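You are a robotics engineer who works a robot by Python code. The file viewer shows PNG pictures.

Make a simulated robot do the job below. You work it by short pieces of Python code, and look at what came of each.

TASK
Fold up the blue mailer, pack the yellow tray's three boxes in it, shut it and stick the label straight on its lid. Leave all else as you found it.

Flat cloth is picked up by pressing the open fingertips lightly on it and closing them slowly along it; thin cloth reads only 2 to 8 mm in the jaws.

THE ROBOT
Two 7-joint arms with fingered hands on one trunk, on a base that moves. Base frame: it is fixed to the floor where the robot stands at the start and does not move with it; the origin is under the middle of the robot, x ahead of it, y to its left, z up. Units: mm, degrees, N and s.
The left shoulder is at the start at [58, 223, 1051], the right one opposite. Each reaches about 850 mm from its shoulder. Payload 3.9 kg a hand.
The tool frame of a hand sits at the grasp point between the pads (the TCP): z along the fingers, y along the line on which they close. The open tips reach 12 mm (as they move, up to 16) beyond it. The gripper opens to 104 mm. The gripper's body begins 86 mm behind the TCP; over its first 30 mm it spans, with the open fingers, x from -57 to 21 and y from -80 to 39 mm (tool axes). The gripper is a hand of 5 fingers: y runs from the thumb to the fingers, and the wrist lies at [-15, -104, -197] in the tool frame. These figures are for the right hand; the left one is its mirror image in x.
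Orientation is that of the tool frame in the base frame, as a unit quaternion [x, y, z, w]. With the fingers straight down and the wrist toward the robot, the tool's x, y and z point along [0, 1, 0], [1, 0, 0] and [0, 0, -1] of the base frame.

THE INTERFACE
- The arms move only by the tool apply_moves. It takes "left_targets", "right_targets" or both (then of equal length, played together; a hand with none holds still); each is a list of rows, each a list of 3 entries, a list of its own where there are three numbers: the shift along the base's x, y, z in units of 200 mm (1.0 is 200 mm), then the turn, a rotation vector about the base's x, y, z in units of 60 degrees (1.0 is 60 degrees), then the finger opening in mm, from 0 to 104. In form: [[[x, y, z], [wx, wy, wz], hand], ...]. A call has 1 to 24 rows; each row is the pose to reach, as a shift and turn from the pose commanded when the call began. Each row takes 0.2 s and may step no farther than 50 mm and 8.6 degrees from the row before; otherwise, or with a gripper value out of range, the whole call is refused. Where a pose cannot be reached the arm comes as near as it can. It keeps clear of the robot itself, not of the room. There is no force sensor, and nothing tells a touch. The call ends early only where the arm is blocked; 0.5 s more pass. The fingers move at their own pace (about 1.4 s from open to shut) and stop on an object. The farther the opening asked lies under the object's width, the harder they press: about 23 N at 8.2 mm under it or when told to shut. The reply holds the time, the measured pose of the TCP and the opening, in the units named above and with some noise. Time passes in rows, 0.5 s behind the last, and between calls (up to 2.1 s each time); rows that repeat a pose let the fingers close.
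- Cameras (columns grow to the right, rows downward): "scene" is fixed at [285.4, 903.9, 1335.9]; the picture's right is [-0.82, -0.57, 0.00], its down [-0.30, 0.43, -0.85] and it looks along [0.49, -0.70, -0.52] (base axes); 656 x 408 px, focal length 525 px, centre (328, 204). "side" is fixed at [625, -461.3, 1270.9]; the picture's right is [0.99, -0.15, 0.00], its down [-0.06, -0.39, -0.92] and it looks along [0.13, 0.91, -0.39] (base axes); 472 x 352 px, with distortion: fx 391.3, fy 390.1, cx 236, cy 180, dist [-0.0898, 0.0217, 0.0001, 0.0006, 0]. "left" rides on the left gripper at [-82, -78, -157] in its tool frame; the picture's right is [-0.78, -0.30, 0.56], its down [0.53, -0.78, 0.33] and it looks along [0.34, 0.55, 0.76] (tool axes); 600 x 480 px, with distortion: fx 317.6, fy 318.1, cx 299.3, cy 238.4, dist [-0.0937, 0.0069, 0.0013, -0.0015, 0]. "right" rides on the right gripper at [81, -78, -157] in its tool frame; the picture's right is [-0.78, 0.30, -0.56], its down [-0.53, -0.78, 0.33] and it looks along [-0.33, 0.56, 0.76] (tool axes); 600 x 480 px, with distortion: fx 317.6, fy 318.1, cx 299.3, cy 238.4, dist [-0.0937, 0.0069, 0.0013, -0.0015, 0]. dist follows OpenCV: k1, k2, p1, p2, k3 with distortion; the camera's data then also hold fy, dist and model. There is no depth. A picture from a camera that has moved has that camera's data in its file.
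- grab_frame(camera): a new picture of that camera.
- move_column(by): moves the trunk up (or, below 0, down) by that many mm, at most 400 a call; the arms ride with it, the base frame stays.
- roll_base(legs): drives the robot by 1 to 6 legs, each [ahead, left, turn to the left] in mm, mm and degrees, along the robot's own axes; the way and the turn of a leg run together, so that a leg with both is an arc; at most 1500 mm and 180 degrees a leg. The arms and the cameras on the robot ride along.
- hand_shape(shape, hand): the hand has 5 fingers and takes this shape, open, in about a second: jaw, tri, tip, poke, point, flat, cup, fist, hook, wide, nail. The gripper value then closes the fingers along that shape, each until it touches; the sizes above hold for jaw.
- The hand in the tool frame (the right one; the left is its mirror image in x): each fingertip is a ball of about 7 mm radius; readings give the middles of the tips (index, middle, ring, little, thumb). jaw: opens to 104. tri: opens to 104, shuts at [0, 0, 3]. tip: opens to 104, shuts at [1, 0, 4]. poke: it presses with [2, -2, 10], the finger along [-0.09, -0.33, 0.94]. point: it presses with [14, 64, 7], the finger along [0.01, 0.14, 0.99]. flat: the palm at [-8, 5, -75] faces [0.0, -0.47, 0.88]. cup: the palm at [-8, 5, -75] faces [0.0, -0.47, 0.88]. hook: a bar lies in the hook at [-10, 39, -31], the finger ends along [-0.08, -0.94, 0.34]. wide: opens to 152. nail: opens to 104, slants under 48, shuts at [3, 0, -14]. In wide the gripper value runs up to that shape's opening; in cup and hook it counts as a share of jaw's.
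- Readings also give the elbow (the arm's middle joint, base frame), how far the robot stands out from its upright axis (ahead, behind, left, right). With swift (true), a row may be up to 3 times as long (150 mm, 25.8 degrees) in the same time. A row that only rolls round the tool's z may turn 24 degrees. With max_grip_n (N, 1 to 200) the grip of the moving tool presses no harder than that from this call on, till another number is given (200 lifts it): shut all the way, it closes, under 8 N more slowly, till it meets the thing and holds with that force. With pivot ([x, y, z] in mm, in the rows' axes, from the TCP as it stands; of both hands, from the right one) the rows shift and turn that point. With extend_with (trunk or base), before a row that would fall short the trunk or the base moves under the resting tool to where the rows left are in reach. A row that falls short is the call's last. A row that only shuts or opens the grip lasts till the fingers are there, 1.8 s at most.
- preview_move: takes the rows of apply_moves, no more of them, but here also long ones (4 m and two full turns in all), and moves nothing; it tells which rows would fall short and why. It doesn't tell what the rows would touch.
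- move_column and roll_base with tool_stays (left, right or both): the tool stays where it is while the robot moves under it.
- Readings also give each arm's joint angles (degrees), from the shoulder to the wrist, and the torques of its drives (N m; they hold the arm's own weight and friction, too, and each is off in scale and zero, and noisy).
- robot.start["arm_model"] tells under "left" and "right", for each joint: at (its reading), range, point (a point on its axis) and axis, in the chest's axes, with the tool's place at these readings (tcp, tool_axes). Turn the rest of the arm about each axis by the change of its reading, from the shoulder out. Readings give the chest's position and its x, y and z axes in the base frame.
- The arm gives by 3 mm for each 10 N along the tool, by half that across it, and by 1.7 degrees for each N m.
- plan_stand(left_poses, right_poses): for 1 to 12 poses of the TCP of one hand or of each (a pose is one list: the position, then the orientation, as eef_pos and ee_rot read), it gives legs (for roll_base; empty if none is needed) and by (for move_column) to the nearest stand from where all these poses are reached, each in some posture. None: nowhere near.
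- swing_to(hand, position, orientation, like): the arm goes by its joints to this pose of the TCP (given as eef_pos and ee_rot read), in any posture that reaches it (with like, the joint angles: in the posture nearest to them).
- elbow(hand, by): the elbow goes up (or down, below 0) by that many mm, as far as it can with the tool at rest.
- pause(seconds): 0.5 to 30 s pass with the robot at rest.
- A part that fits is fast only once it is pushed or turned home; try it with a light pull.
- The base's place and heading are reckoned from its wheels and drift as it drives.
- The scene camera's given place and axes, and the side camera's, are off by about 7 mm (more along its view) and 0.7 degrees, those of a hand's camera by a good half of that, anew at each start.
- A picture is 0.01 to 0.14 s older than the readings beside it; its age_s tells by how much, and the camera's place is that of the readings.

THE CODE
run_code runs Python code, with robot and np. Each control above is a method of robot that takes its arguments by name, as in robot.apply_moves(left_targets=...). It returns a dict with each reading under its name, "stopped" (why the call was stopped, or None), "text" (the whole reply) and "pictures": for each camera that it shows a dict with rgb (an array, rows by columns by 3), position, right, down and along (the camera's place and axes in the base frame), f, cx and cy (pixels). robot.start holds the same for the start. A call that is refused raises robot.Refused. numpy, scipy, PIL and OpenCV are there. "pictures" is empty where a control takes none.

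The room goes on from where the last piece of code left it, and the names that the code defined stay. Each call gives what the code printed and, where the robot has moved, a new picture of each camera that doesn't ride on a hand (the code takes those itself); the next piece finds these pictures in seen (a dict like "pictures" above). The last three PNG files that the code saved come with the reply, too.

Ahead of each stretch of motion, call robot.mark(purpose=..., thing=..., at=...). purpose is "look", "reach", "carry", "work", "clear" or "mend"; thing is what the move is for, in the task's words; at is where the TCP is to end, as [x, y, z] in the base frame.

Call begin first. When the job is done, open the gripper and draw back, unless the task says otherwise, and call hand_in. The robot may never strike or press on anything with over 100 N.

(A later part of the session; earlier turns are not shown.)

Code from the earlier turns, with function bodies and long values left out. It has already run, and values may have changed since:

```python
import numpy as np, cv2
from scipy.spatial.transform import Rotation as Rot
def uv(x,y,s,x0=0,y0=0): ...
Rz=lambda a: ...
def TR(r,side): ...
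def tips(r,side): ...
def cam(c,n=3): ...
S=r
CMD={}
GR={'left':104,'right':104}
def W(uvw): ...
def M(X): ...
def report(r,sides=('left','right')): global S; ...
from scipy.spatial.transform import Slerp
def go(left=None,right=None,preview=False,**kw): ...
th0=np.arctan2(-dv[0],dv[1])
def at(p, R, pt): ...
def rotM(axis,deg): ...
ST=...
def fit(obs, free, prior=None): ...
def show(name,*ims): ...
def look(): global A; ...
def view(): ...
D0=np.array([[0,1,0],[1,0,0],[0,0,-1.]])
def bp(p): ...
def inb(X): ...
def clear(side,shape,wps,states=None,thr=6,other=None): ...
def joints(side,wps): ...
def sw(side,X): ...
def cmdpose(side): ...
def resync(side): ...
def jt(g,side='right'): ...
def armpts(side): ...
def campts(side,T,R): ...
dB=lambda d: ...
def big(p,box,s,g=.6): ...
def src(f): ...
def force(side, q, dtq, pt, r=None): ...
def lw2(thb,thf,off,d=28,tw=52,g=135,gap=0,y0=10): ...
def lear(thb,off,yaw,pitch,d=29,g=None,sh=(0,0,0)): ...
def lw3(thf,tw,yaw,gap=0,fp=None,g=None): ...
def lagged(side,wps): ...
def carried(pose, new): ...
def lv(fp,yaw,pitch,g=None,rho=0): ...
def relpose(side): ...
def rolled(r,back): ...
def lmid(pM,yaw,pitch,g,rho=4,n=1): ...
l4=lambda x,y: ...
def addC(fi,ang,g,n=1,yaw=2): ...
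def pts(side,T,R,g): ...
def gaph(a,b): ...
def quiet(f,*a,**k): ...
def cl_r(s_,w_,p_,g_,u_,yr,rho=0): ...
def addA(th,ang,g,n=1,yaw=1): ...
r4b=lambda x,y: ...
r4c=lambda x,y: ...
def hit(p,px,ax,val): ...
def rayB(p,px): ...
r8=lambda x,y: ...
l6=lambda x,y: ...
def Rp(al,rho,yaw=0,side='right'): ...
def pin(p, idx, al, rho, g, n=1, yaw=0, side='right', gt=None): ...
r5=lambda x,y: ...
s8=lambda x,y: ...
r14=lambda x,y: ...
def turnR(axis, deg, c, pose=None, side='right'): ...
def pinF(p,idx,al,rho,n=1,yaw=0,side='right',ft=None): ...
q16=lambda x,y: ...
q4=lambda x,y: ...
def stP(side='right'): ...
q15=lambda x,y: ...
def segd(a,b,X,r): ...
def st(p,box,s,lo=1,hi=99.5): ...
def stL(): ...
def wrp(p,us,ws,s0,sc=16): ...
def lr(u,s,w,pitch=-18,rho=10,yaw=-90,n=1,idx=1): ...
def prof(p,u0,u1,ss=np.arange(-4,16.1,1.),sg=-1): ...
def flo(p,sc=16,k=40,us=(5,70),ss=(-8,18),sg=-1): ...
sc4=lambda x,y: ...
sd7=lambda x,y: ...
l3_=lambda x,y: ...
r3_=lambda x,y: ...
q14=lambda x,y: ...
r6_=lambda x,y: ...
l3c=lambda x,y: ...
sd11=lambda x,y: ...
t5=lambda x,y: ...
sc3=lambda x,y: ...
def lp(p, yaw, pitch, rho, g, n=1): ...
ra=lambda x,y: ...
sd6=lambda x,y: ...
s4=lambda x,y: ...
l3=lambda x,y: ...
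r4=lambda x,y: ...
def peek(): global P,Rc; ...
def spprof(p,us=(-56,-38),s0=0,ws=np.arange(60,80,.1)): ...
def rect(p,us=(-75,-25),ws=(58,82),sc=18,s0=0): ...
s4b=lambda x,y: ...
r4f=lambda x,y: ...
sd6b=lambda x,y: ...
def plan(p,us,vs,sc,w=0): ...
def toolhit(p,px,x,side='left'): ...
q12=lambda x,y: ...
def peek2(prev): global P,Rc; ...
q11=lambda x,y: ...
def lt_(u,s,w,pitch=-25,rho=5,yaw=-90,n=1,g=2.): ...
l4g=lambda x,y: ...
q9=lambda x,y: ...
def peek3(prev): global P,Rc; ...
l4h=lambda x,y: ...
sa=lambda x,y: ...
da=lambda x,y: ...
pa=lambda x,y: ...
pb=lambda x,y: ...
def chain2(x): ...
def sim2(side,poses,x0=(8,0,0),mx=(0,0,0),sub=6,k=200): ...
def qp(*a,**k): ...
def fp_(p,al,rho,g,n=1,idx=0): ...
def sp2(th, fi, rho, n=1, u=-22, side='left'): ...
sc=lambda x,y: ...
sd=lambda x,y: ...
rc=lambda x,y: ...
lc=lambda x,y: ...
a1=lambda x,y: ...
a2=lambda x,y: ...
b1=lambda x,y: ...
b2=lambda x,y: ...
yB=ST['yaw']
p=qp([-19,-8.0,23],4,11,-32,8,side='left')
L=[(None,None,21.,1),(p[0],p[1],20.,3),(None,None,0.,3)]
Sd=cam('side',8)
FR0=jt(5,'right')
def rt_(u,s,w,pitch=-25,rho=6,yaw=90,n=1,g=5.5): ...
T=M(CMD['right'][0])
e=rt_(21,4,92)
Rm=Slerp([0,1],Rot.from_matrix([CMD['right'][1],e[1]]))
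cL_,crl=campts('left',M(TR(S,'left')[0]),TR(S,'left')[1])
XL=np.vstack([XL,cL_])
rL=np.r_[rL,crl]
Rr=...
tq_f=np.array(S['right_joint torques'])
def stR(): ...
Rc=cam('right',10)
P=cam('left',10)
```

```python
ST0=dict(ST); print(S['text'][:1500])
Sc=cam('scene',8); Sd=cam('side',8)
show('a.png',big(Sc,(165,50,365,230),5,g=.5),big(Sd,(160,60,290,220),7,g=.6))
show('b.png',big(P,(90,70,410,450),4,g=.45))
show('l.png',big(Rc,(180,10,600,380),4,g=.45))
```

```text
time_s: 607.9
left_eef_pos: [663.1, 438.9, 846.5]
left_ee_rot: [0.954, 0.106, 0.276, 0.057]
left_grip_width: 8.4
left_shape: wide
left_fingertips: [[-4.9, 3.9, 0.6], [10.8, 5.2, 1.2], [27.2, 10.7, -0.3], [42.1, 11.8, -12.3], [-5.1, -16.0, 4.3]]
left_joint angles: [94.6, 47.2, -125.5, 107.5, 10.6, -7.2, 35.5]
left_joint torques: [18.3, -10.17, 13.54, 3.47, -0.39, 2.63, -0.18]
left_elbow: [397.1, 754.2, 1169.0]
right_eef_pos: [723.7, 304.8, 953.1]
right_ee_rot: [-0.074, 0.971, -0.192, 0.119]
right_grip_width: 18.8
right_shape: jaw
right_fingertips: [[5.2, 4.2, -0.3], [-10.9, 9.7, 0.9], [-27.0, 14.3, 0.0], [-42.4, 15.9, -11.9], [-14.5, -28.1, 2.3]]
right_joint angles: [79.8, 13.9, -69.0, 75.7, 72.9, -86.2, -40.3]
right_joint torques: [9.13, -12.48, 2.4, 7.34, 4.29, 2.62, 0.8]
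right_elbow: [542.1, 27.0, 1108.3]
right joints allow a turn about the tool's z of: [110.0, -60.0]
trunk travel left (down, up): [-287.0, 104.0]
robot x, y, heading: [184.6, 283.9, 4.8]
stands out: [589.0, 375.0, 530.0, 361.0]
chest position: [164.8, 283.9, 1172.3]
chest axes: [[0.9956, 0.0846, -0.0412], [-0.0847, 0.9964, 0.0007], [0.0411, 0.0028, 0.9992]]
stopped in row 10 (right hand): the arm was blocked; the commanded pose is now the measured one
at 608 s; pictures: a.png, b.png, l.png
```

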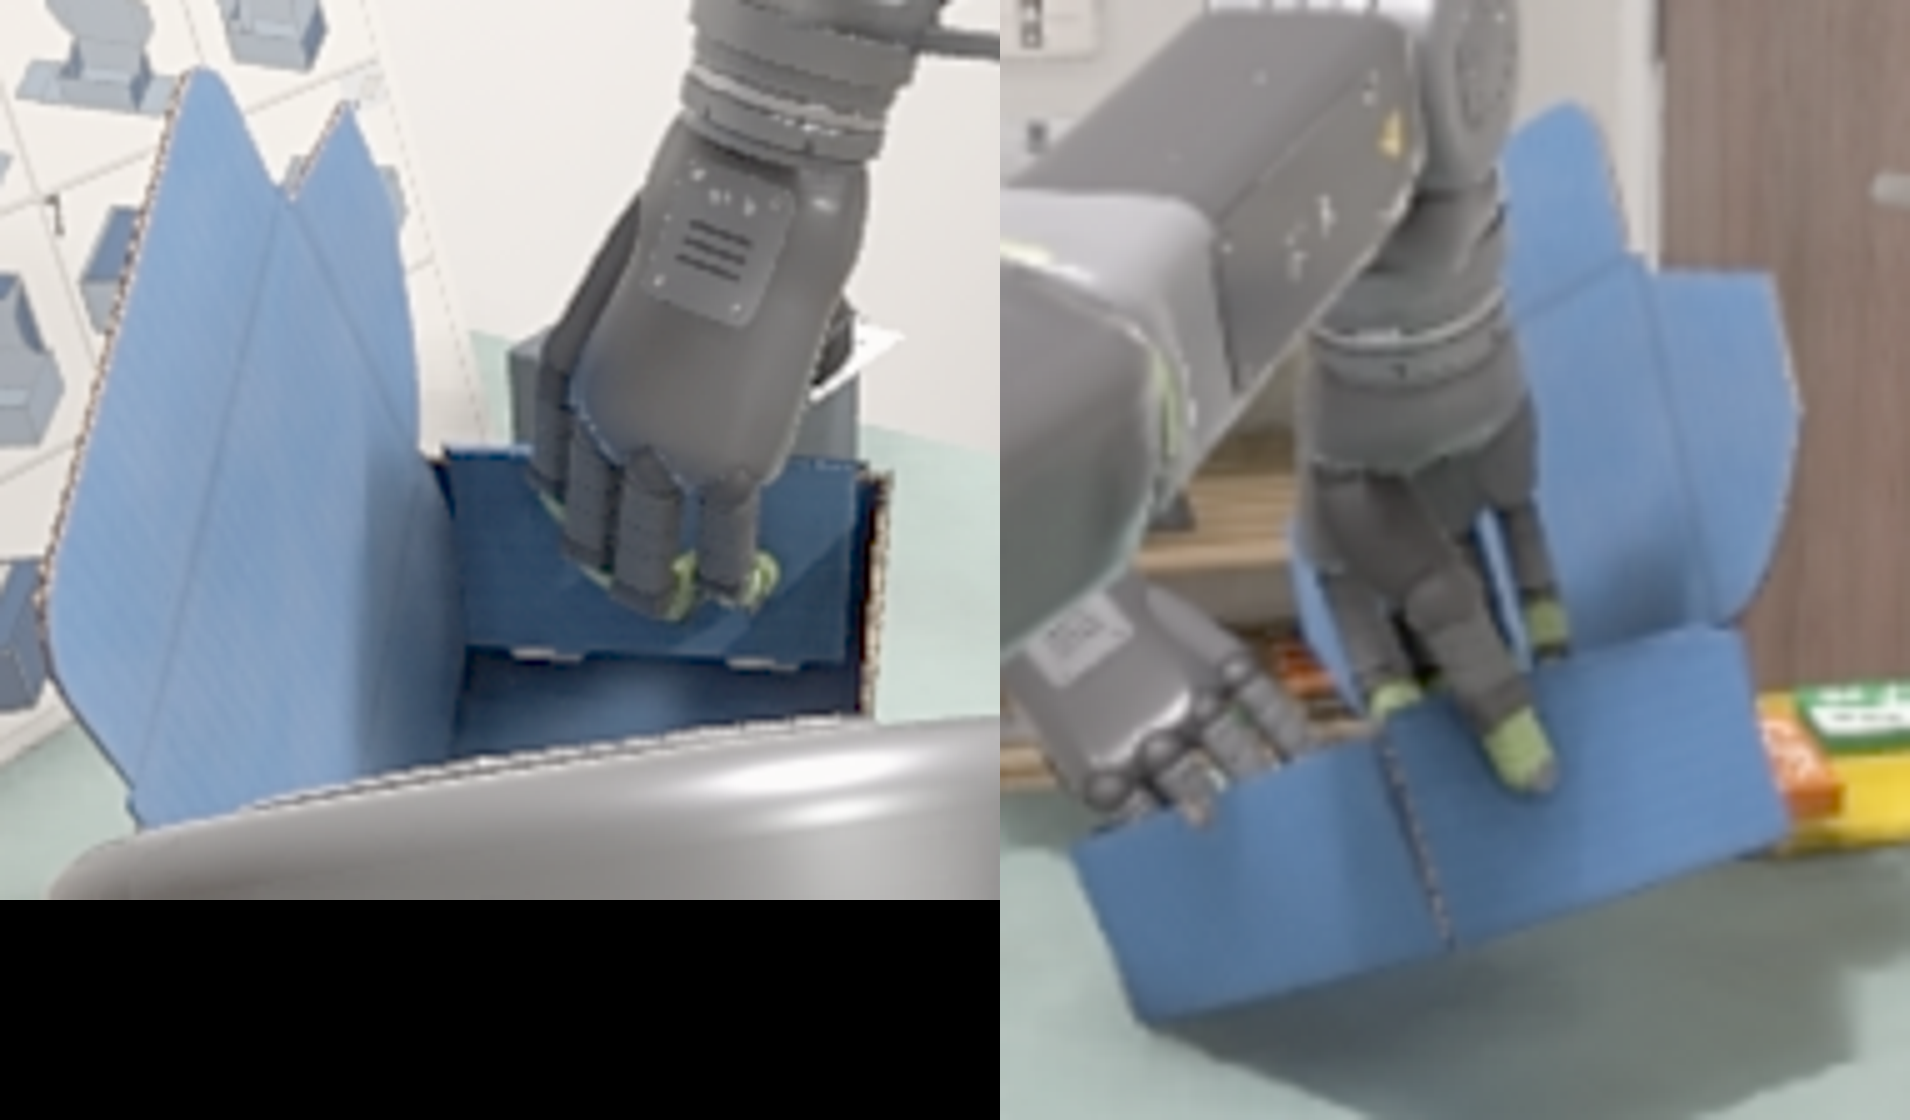

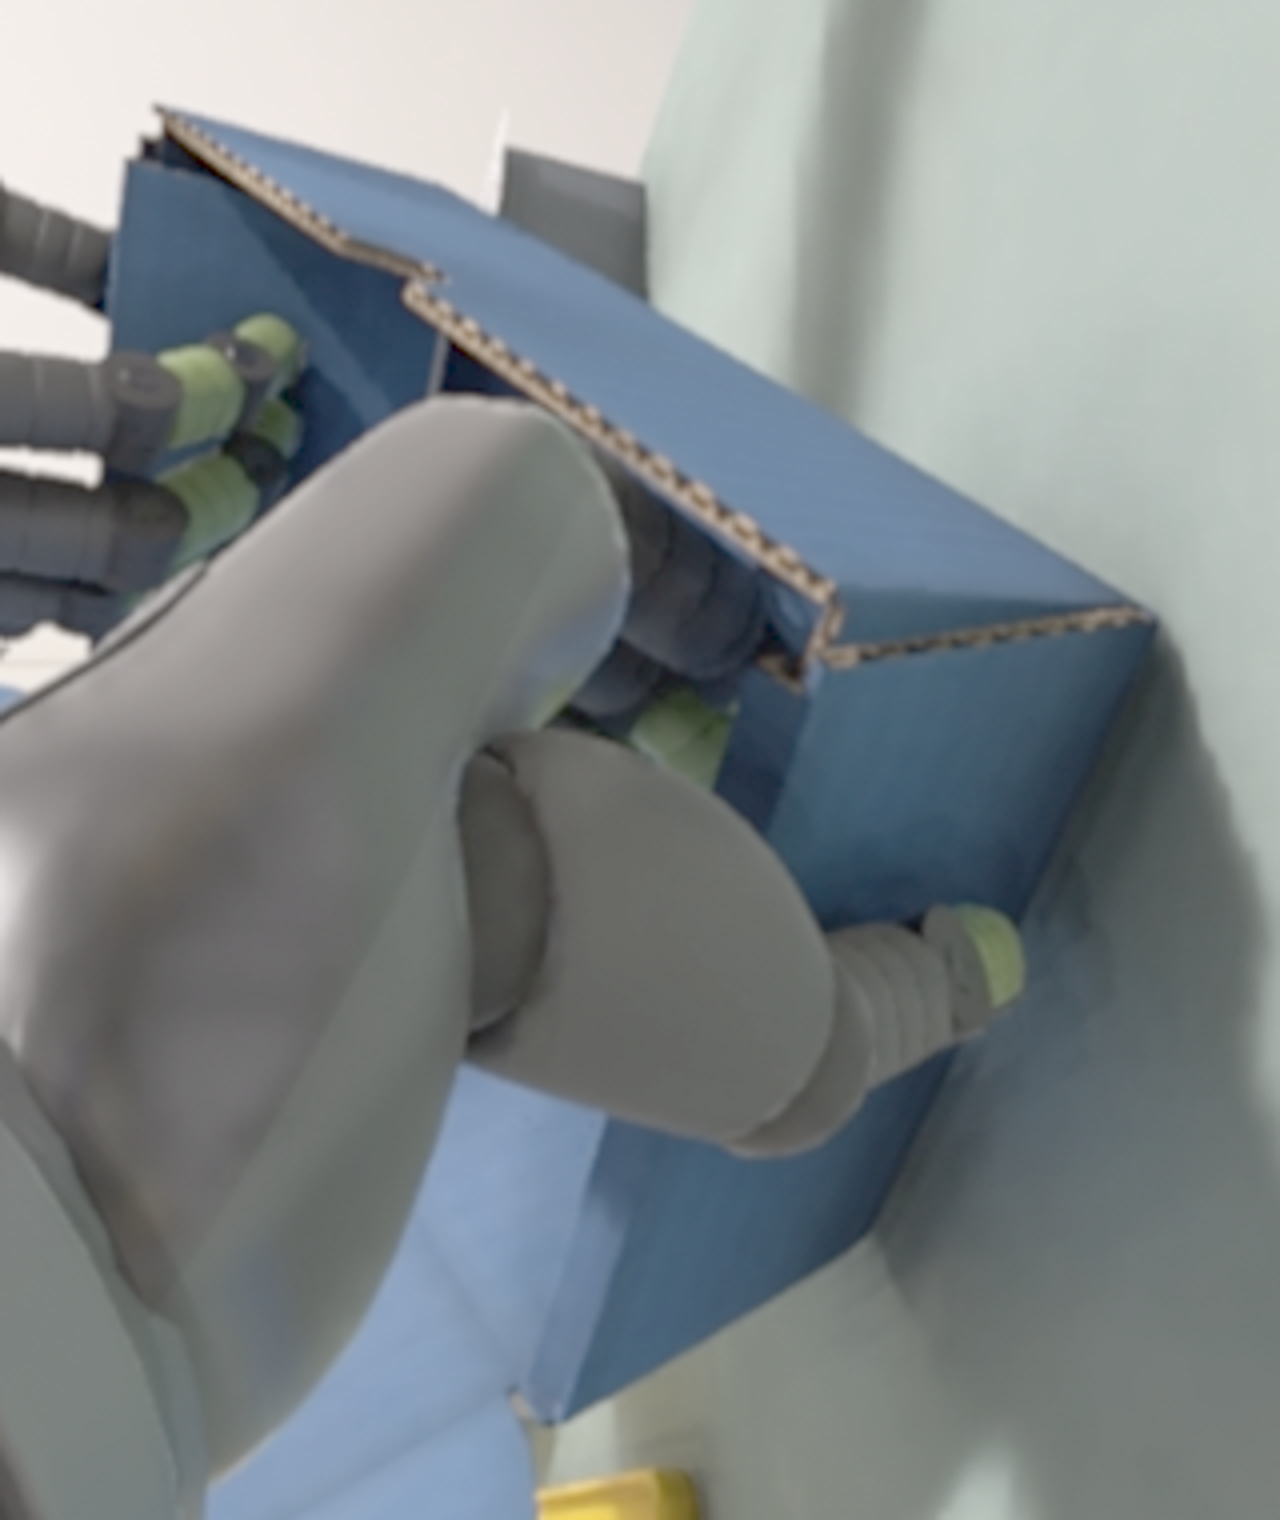

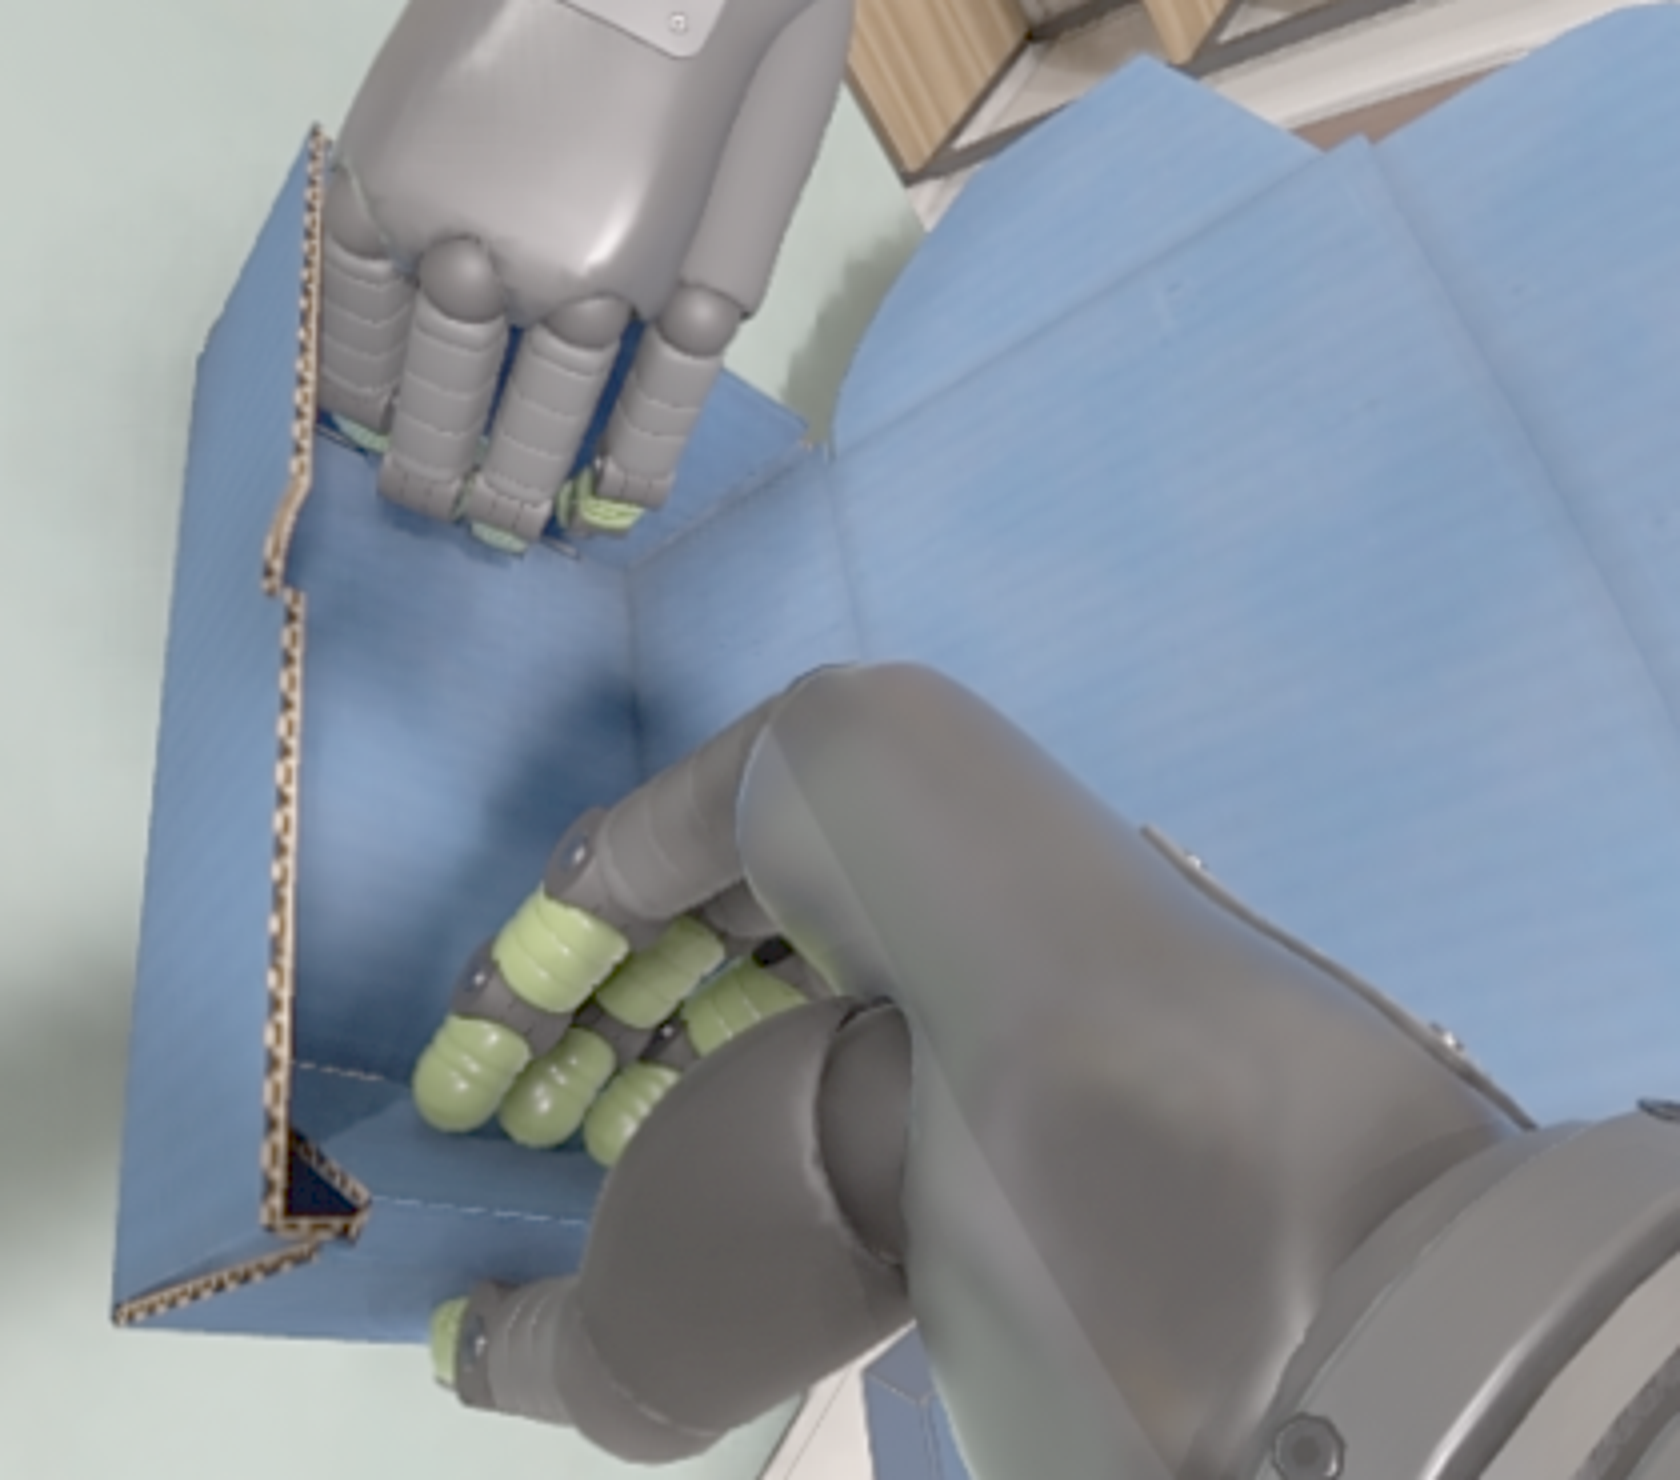

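```python
sc=lambda x,y:uv(x,y,5,165,50); sd=lambda x,y:uv(x-1000,y,7,160,60); lc=lambda x,y:uv(x,y,4,90,70); rc=lambda x,y:uv(x,y,4,180,10)
ST.update(u=70,v=40,w=50,yaw=25,roll=-25,tilt=0,spR=70,inR=80)
obs=[(Sc,sc(345,102),'dustR',(236,-155.3)),(Sc,sc(447,450),'inR',(60,-183,-1)),(Sc,sc(858,462),'inR',(-60,-183,-1)),(Sc,sc(845,660),'inR',(-60,-248,-1)),(Sc,sc(888,474),'front',(-134,-104.5)),
(Sd,sd(1145,1025),'base',(-68,107,-2)),(Sd,sd(1455,948),'outR',(-68,-107,-2)),(Sd,sd(1790,840),'outR',(68,-107,-2)),(Sd,sd(1735,625),'outR',(68,-176.5,-2)),(Sd,sd(1072,848),'front',(-134,104.5)),(Sd,sd(1772,273),'dustR',(236,-155.3)),
(P,lc(1157,618),'base',(-68,107,-2)),(P,lc(868,1240),'outL',(68,107,-2)),(P,lc(562,1420),'outL',(68,176.5,-2)),(P,lc(157,105),'front',(-134,-104.5)),(P,lc(832,585),'front',(-134,104.5)),(P,lc(440,185),'base',(-68,-107,-2)),
(Rc,rc(115,1323),'base',(-68,-107,-2)),(Rc,rc(198,358),'base',(-68,107,-2)),(Rc,rc(317,125),'front',(-134,104.5)),(Rc,rc(270,1225),'front',(-134,-104.5)),(Rc,rc(1143,55),'dustL',(236,155.3)),(Rc,rc(628,570),'base',(68,101,0))]
fit(obs,['u','v','w','yaw','roll','tilt','outL','outR','inR','front','back','lid']); A=dict(scene=Sc,side=Sd,left=P,right=Rc); view()
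stP('right'); stP('left'); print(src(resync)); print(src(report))
```

```text
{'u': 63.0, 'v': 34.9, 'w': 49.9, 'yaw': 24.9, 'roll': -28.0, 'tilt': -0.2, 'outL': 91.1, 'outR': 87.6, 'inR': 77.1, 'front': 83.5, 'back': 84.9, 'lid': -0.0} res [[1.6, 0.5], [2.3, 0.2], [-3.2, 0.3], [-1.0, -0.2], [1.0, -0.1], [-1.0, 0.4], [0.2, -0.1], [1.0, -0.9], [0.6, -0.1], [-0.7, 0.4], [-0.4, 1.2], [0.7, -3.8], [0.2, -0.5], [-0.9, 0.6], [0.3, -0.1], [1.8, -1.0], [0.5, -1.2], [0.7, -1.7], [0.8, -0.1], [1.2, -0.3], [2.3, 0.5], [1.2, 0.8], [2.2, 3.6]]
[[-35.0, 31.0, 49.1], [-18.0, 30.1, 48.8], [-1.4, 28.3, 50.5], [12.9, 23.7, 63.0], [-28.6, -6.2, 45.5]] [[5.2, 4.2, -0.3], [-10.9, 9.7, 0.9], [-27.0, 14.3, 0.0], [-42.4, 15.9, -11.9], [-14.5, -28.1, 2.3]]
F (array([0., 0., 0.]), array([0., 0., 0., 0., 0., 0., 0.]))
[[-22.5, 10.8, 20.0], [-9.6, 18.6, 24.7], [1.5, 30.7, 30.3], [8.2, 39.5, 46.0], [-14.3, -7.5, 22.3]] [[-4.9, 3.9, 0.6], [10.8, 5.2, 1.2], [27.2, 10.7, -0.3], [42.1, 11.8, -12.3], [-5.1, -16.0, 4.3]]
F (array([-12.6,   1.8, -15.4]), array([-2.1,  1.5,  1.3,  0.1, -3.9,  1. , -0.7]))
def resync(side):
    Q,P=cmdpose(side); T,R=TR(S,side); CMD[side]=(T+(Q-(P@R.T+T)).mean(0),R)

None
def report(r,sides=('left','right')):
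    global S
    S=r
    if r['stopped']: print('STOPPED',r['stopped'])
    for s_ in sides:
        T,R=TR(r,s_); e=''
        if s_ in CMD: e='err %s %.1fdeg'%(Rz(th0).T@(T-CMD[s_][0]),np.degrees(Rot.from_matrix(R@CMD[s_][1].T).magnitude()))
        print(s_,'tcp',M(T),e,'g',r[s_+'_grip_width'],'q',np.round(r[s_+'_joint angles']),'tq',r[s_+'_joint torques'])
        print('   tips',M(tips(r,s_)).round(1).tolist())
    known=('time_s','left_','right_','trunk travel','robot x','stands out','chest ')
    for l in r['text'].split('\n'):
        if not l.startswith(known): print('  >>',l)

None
at 608 s; pictures: a.png, b.png
```

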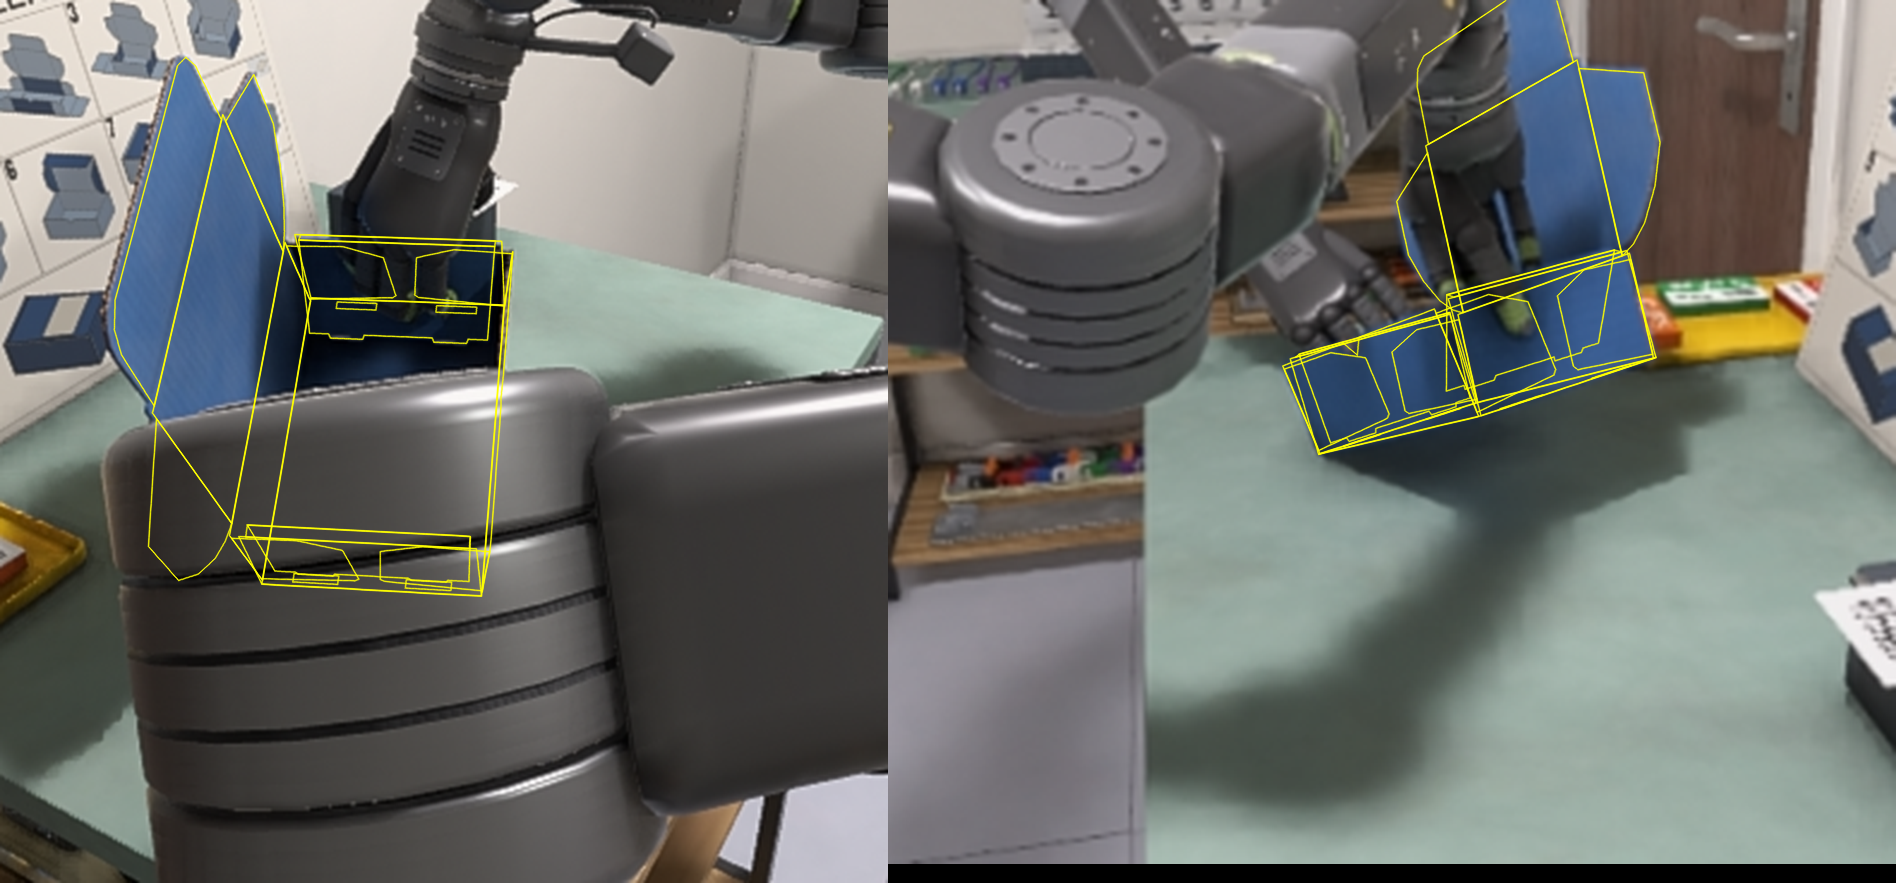

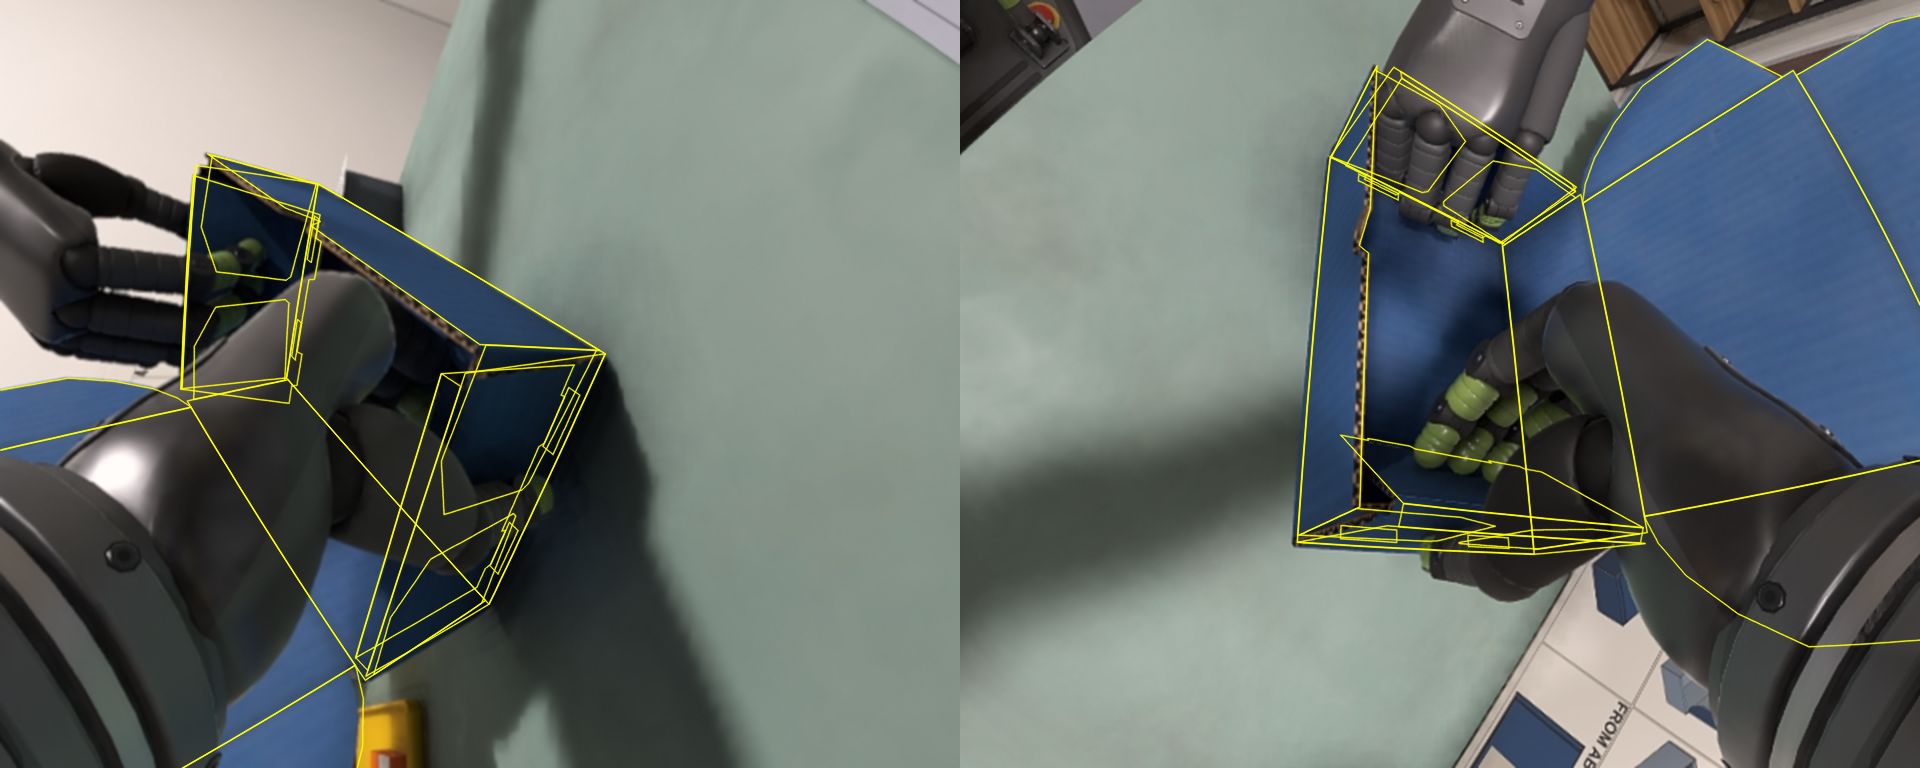

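```python
Rc=cam('right',30); P=cam('left',20)
show('a.png',big(Rc,(250,100,360,170),16,g=.45))
show('b.png',big(P,(255,205,325,275),14,g=.4),big(P,(195,385,245,435),19,g=.5))
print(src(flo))
```

```text
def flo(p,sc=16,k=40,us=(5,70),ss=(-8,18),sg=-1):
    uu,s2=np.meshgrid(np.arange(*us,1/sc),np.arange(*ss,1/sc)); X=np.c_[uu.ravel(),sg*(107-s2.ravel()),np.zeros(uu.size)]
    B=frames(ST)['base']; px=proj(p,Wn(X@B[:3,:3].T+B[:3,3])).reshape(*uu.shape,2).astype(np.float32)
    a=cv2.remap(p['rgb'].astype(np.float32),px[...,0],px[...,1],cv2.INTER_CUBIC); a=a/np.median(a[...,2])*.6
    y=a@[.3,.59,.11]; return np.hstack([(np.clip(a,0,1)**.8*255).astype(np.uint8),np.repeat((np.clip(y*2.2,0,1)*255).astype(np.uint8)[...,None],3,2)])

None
at 608 s; pictures: a.png, b.png
```

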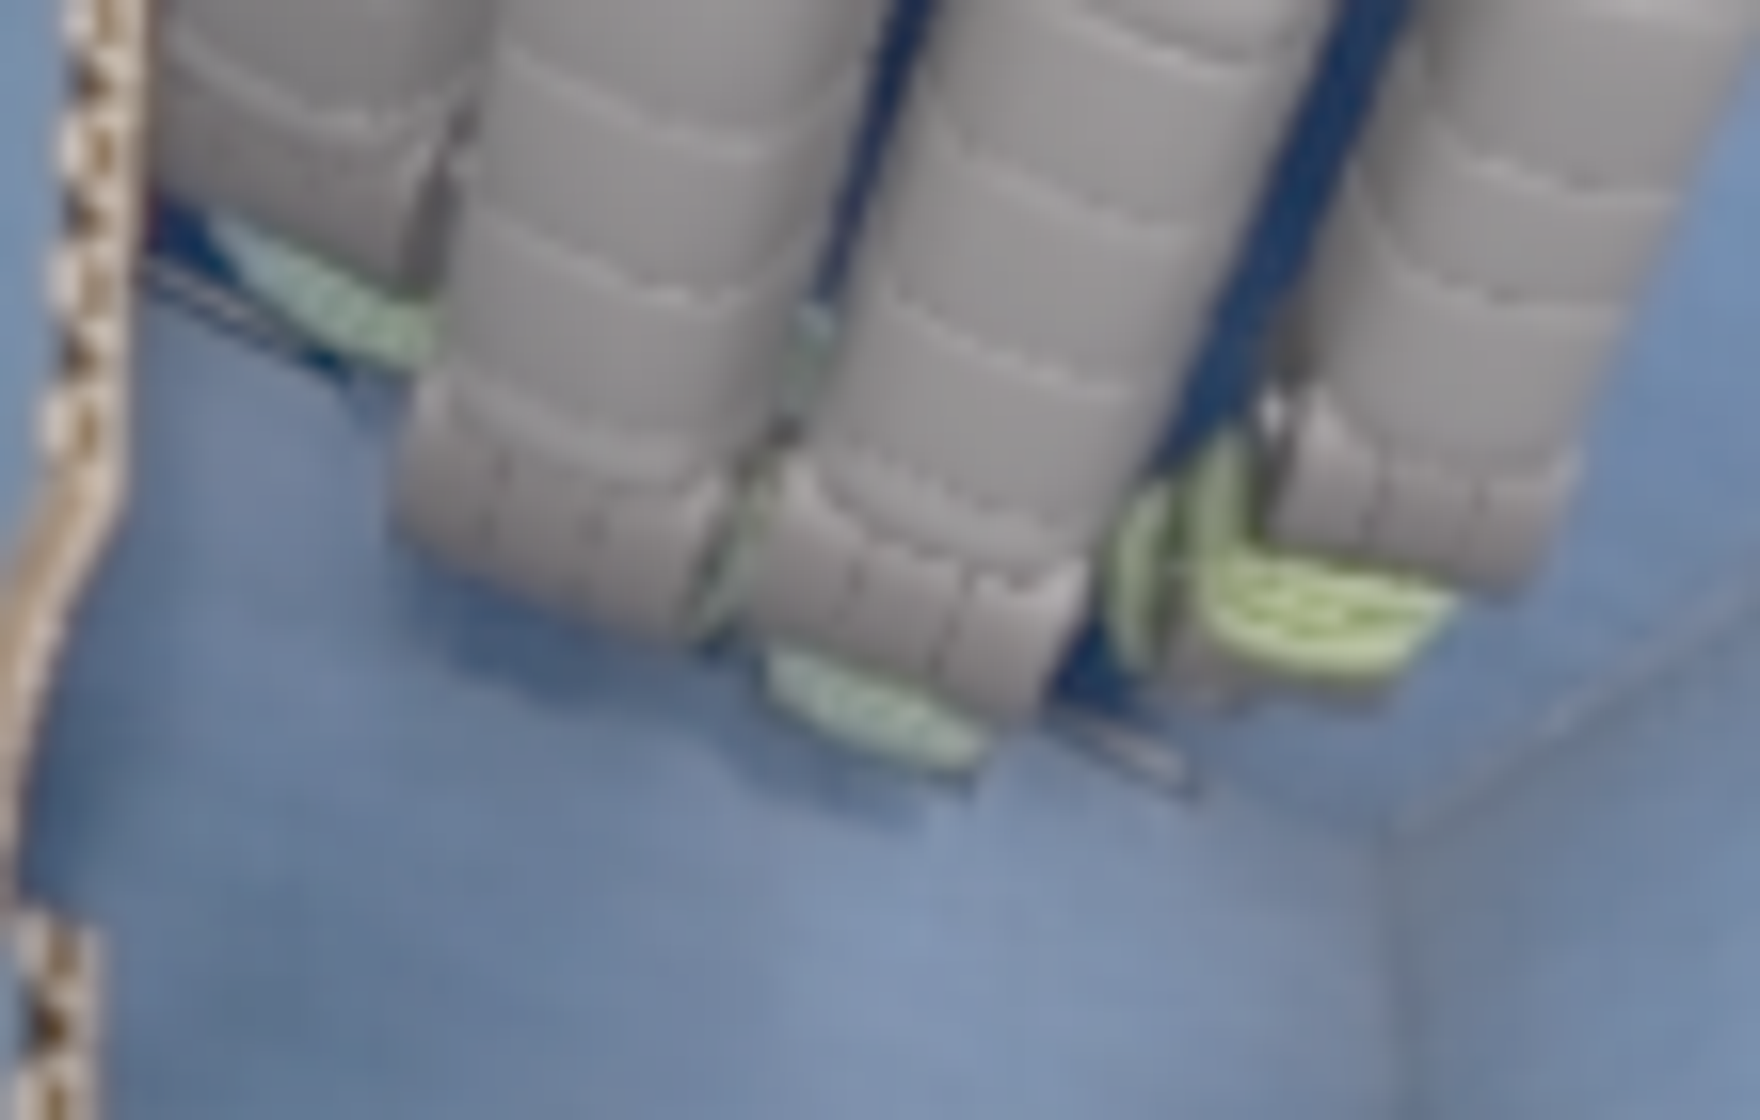

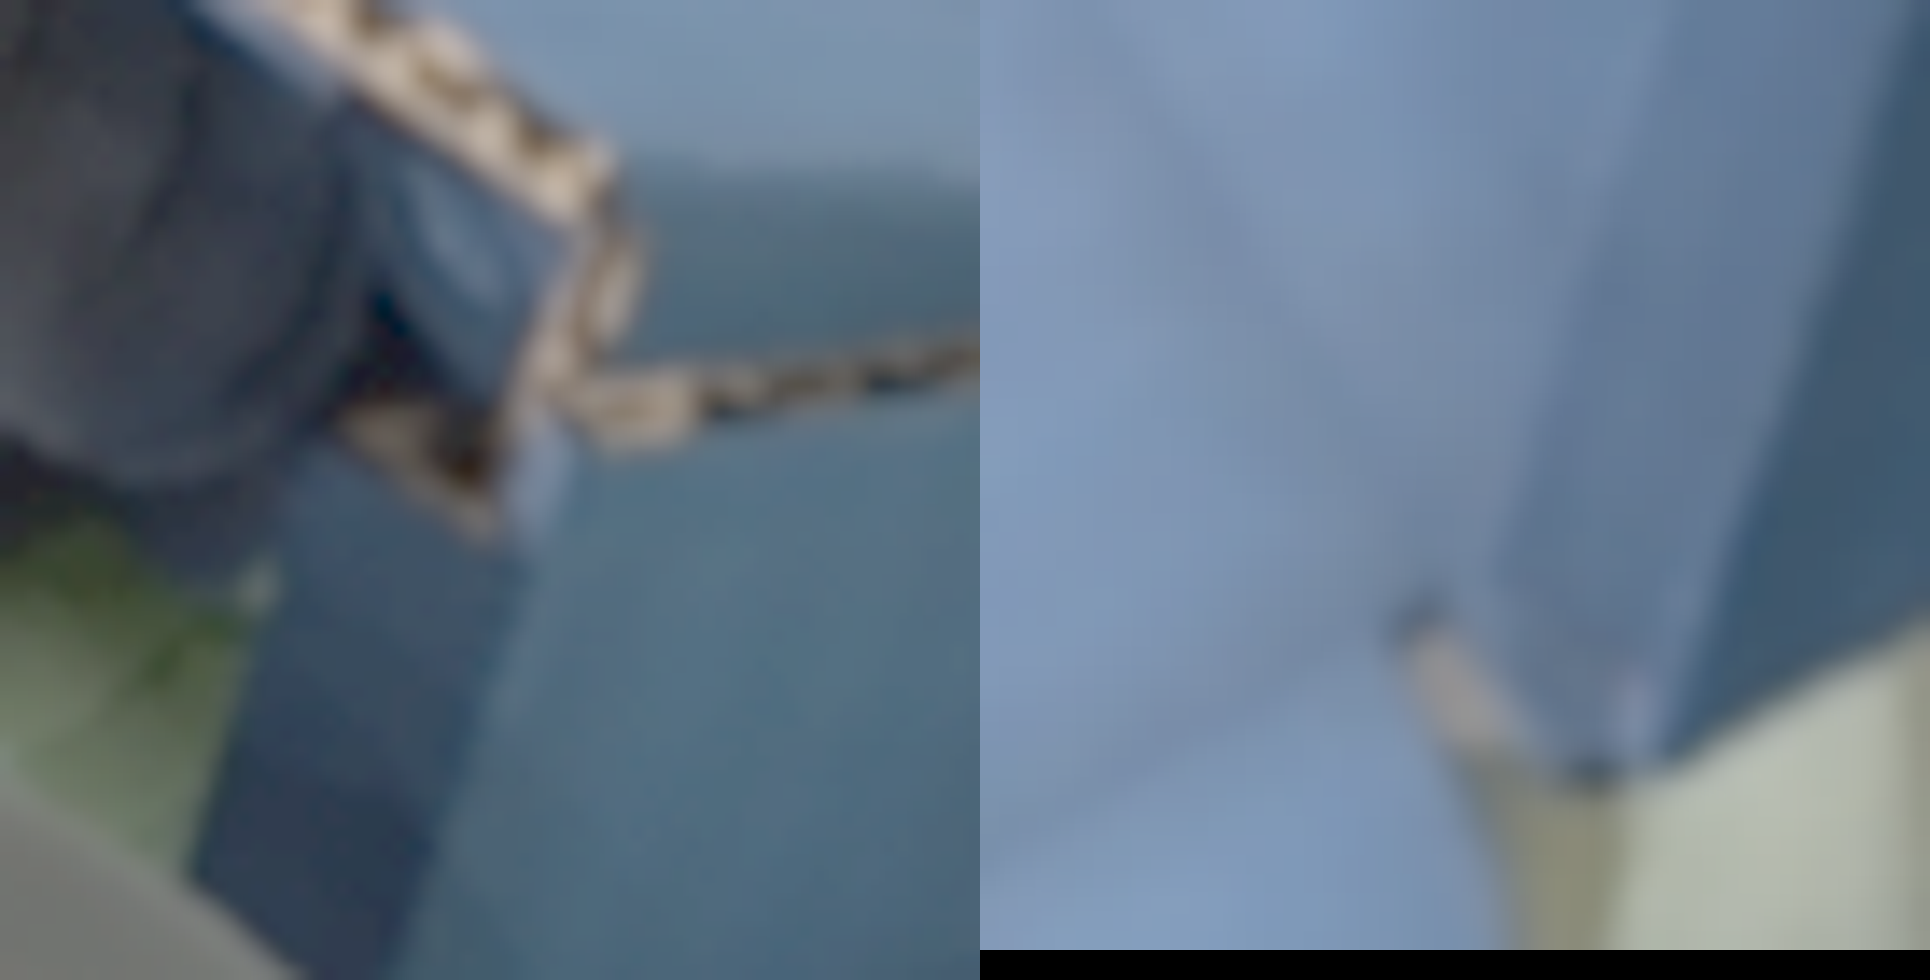

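```python
old=CMD['left']; resync('right'); resync('left'); print(M(CMD['left'][0])-M(old[0])); 
for s_ in ('left','right'): print(s_,M(TR(S,s_)[0])-M(CMD[s_][0]),GR[s_])
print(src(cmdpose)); CMD['left']=old
print(force('left',S['left_joint angles'],np.array(S['left_joint torques'])-np.array([17.06,-1.19,7.57,0.72,0.17,0.58,0.02]),[0,-8,3]))
```

```text
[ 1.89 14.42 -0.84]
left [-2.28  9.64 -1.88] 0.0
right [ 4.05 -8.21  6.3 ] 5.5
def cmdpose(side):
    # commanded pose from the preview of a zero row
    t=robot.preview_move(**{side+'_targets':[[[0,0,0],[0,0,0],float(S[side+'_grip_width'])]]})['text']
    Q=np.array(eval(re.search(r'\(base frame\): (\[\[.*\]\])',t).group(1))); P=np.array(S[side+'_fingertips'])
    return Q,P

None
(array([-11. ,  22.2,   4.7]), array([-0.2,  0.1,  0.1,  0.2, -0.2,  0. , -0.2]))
at 608 s; pictures: scene, side
```

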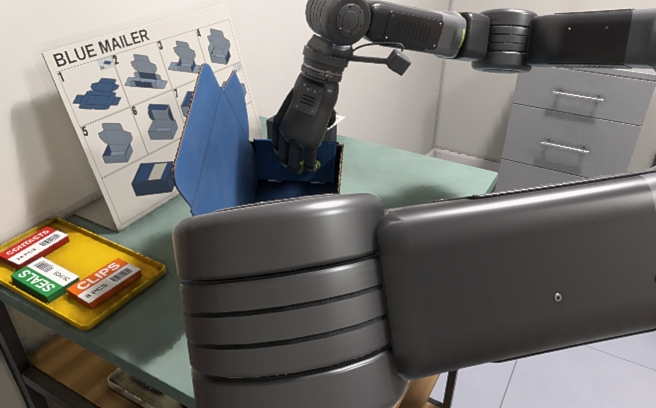

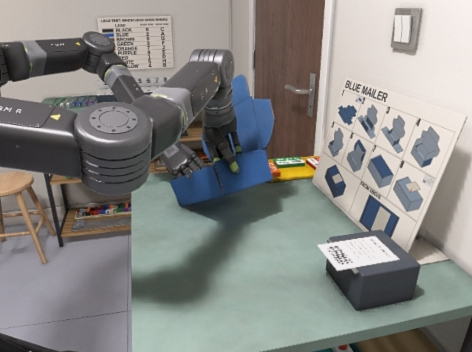

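```python
resync('left')
T=M(CMD['right'][0])
Rr=[(T+[10,-30,-3],None,14.,4)]; L=[(None,None,0.,3),(None,None,17.,1)]
robot.mark(purpose='mend',thing='blue mailer: take the load off the tipped box',at=[float(x) for x in W(Rr[0][0])])
go(left=L,right=Rr,max_grip_n=10)
look(); Rc=cam('right',10)
show('l.png',big(Rc,(180,10,600,380),4,g=.45))
```

```text
left tcp [ 10.89 106.94  26.61] err [2.03 1.34 0.72] 0.8deg g 14.3 q [  94.   46. -125.  107.   10.   -7.   36.] tq [15.21, -2.61, 8.3, 0.97, -0.1, 1.02, -0.11]
   tips [[7.5, 99.2, 24.6], [22.2, 99.7, 33.0], [34.2, 97.2, 44.0], [39.6, 101.1, 60.7], [6.0, 127.1, 16.0]]
right tcp [ 63.76 -46.02 121.91] err [ 2.27 -0.69  0.6 ] 0.9deg g 19.5 q [ 79.  17. -68.  76.  74. -86. -43.] tq [15.29, -2.85, 5.2, 5.23, 1.22, 1.23, 0.43]
   tips [[57.4, -35.9, 114.4], [75.5, -32.6, 115.8], [90.8, -28.3, 121.7], [101.9, -22.0, 134.6], [68.7, -63.4, 127.3]]
  >> left joints allow a turn about the tool's z of: [250.0, -180.0]
  >> right joints allow a turn about the tool's z of: [120.0, -70.0]
at 609 s; pictures: scene, side, a.png, b.png, l.png
```

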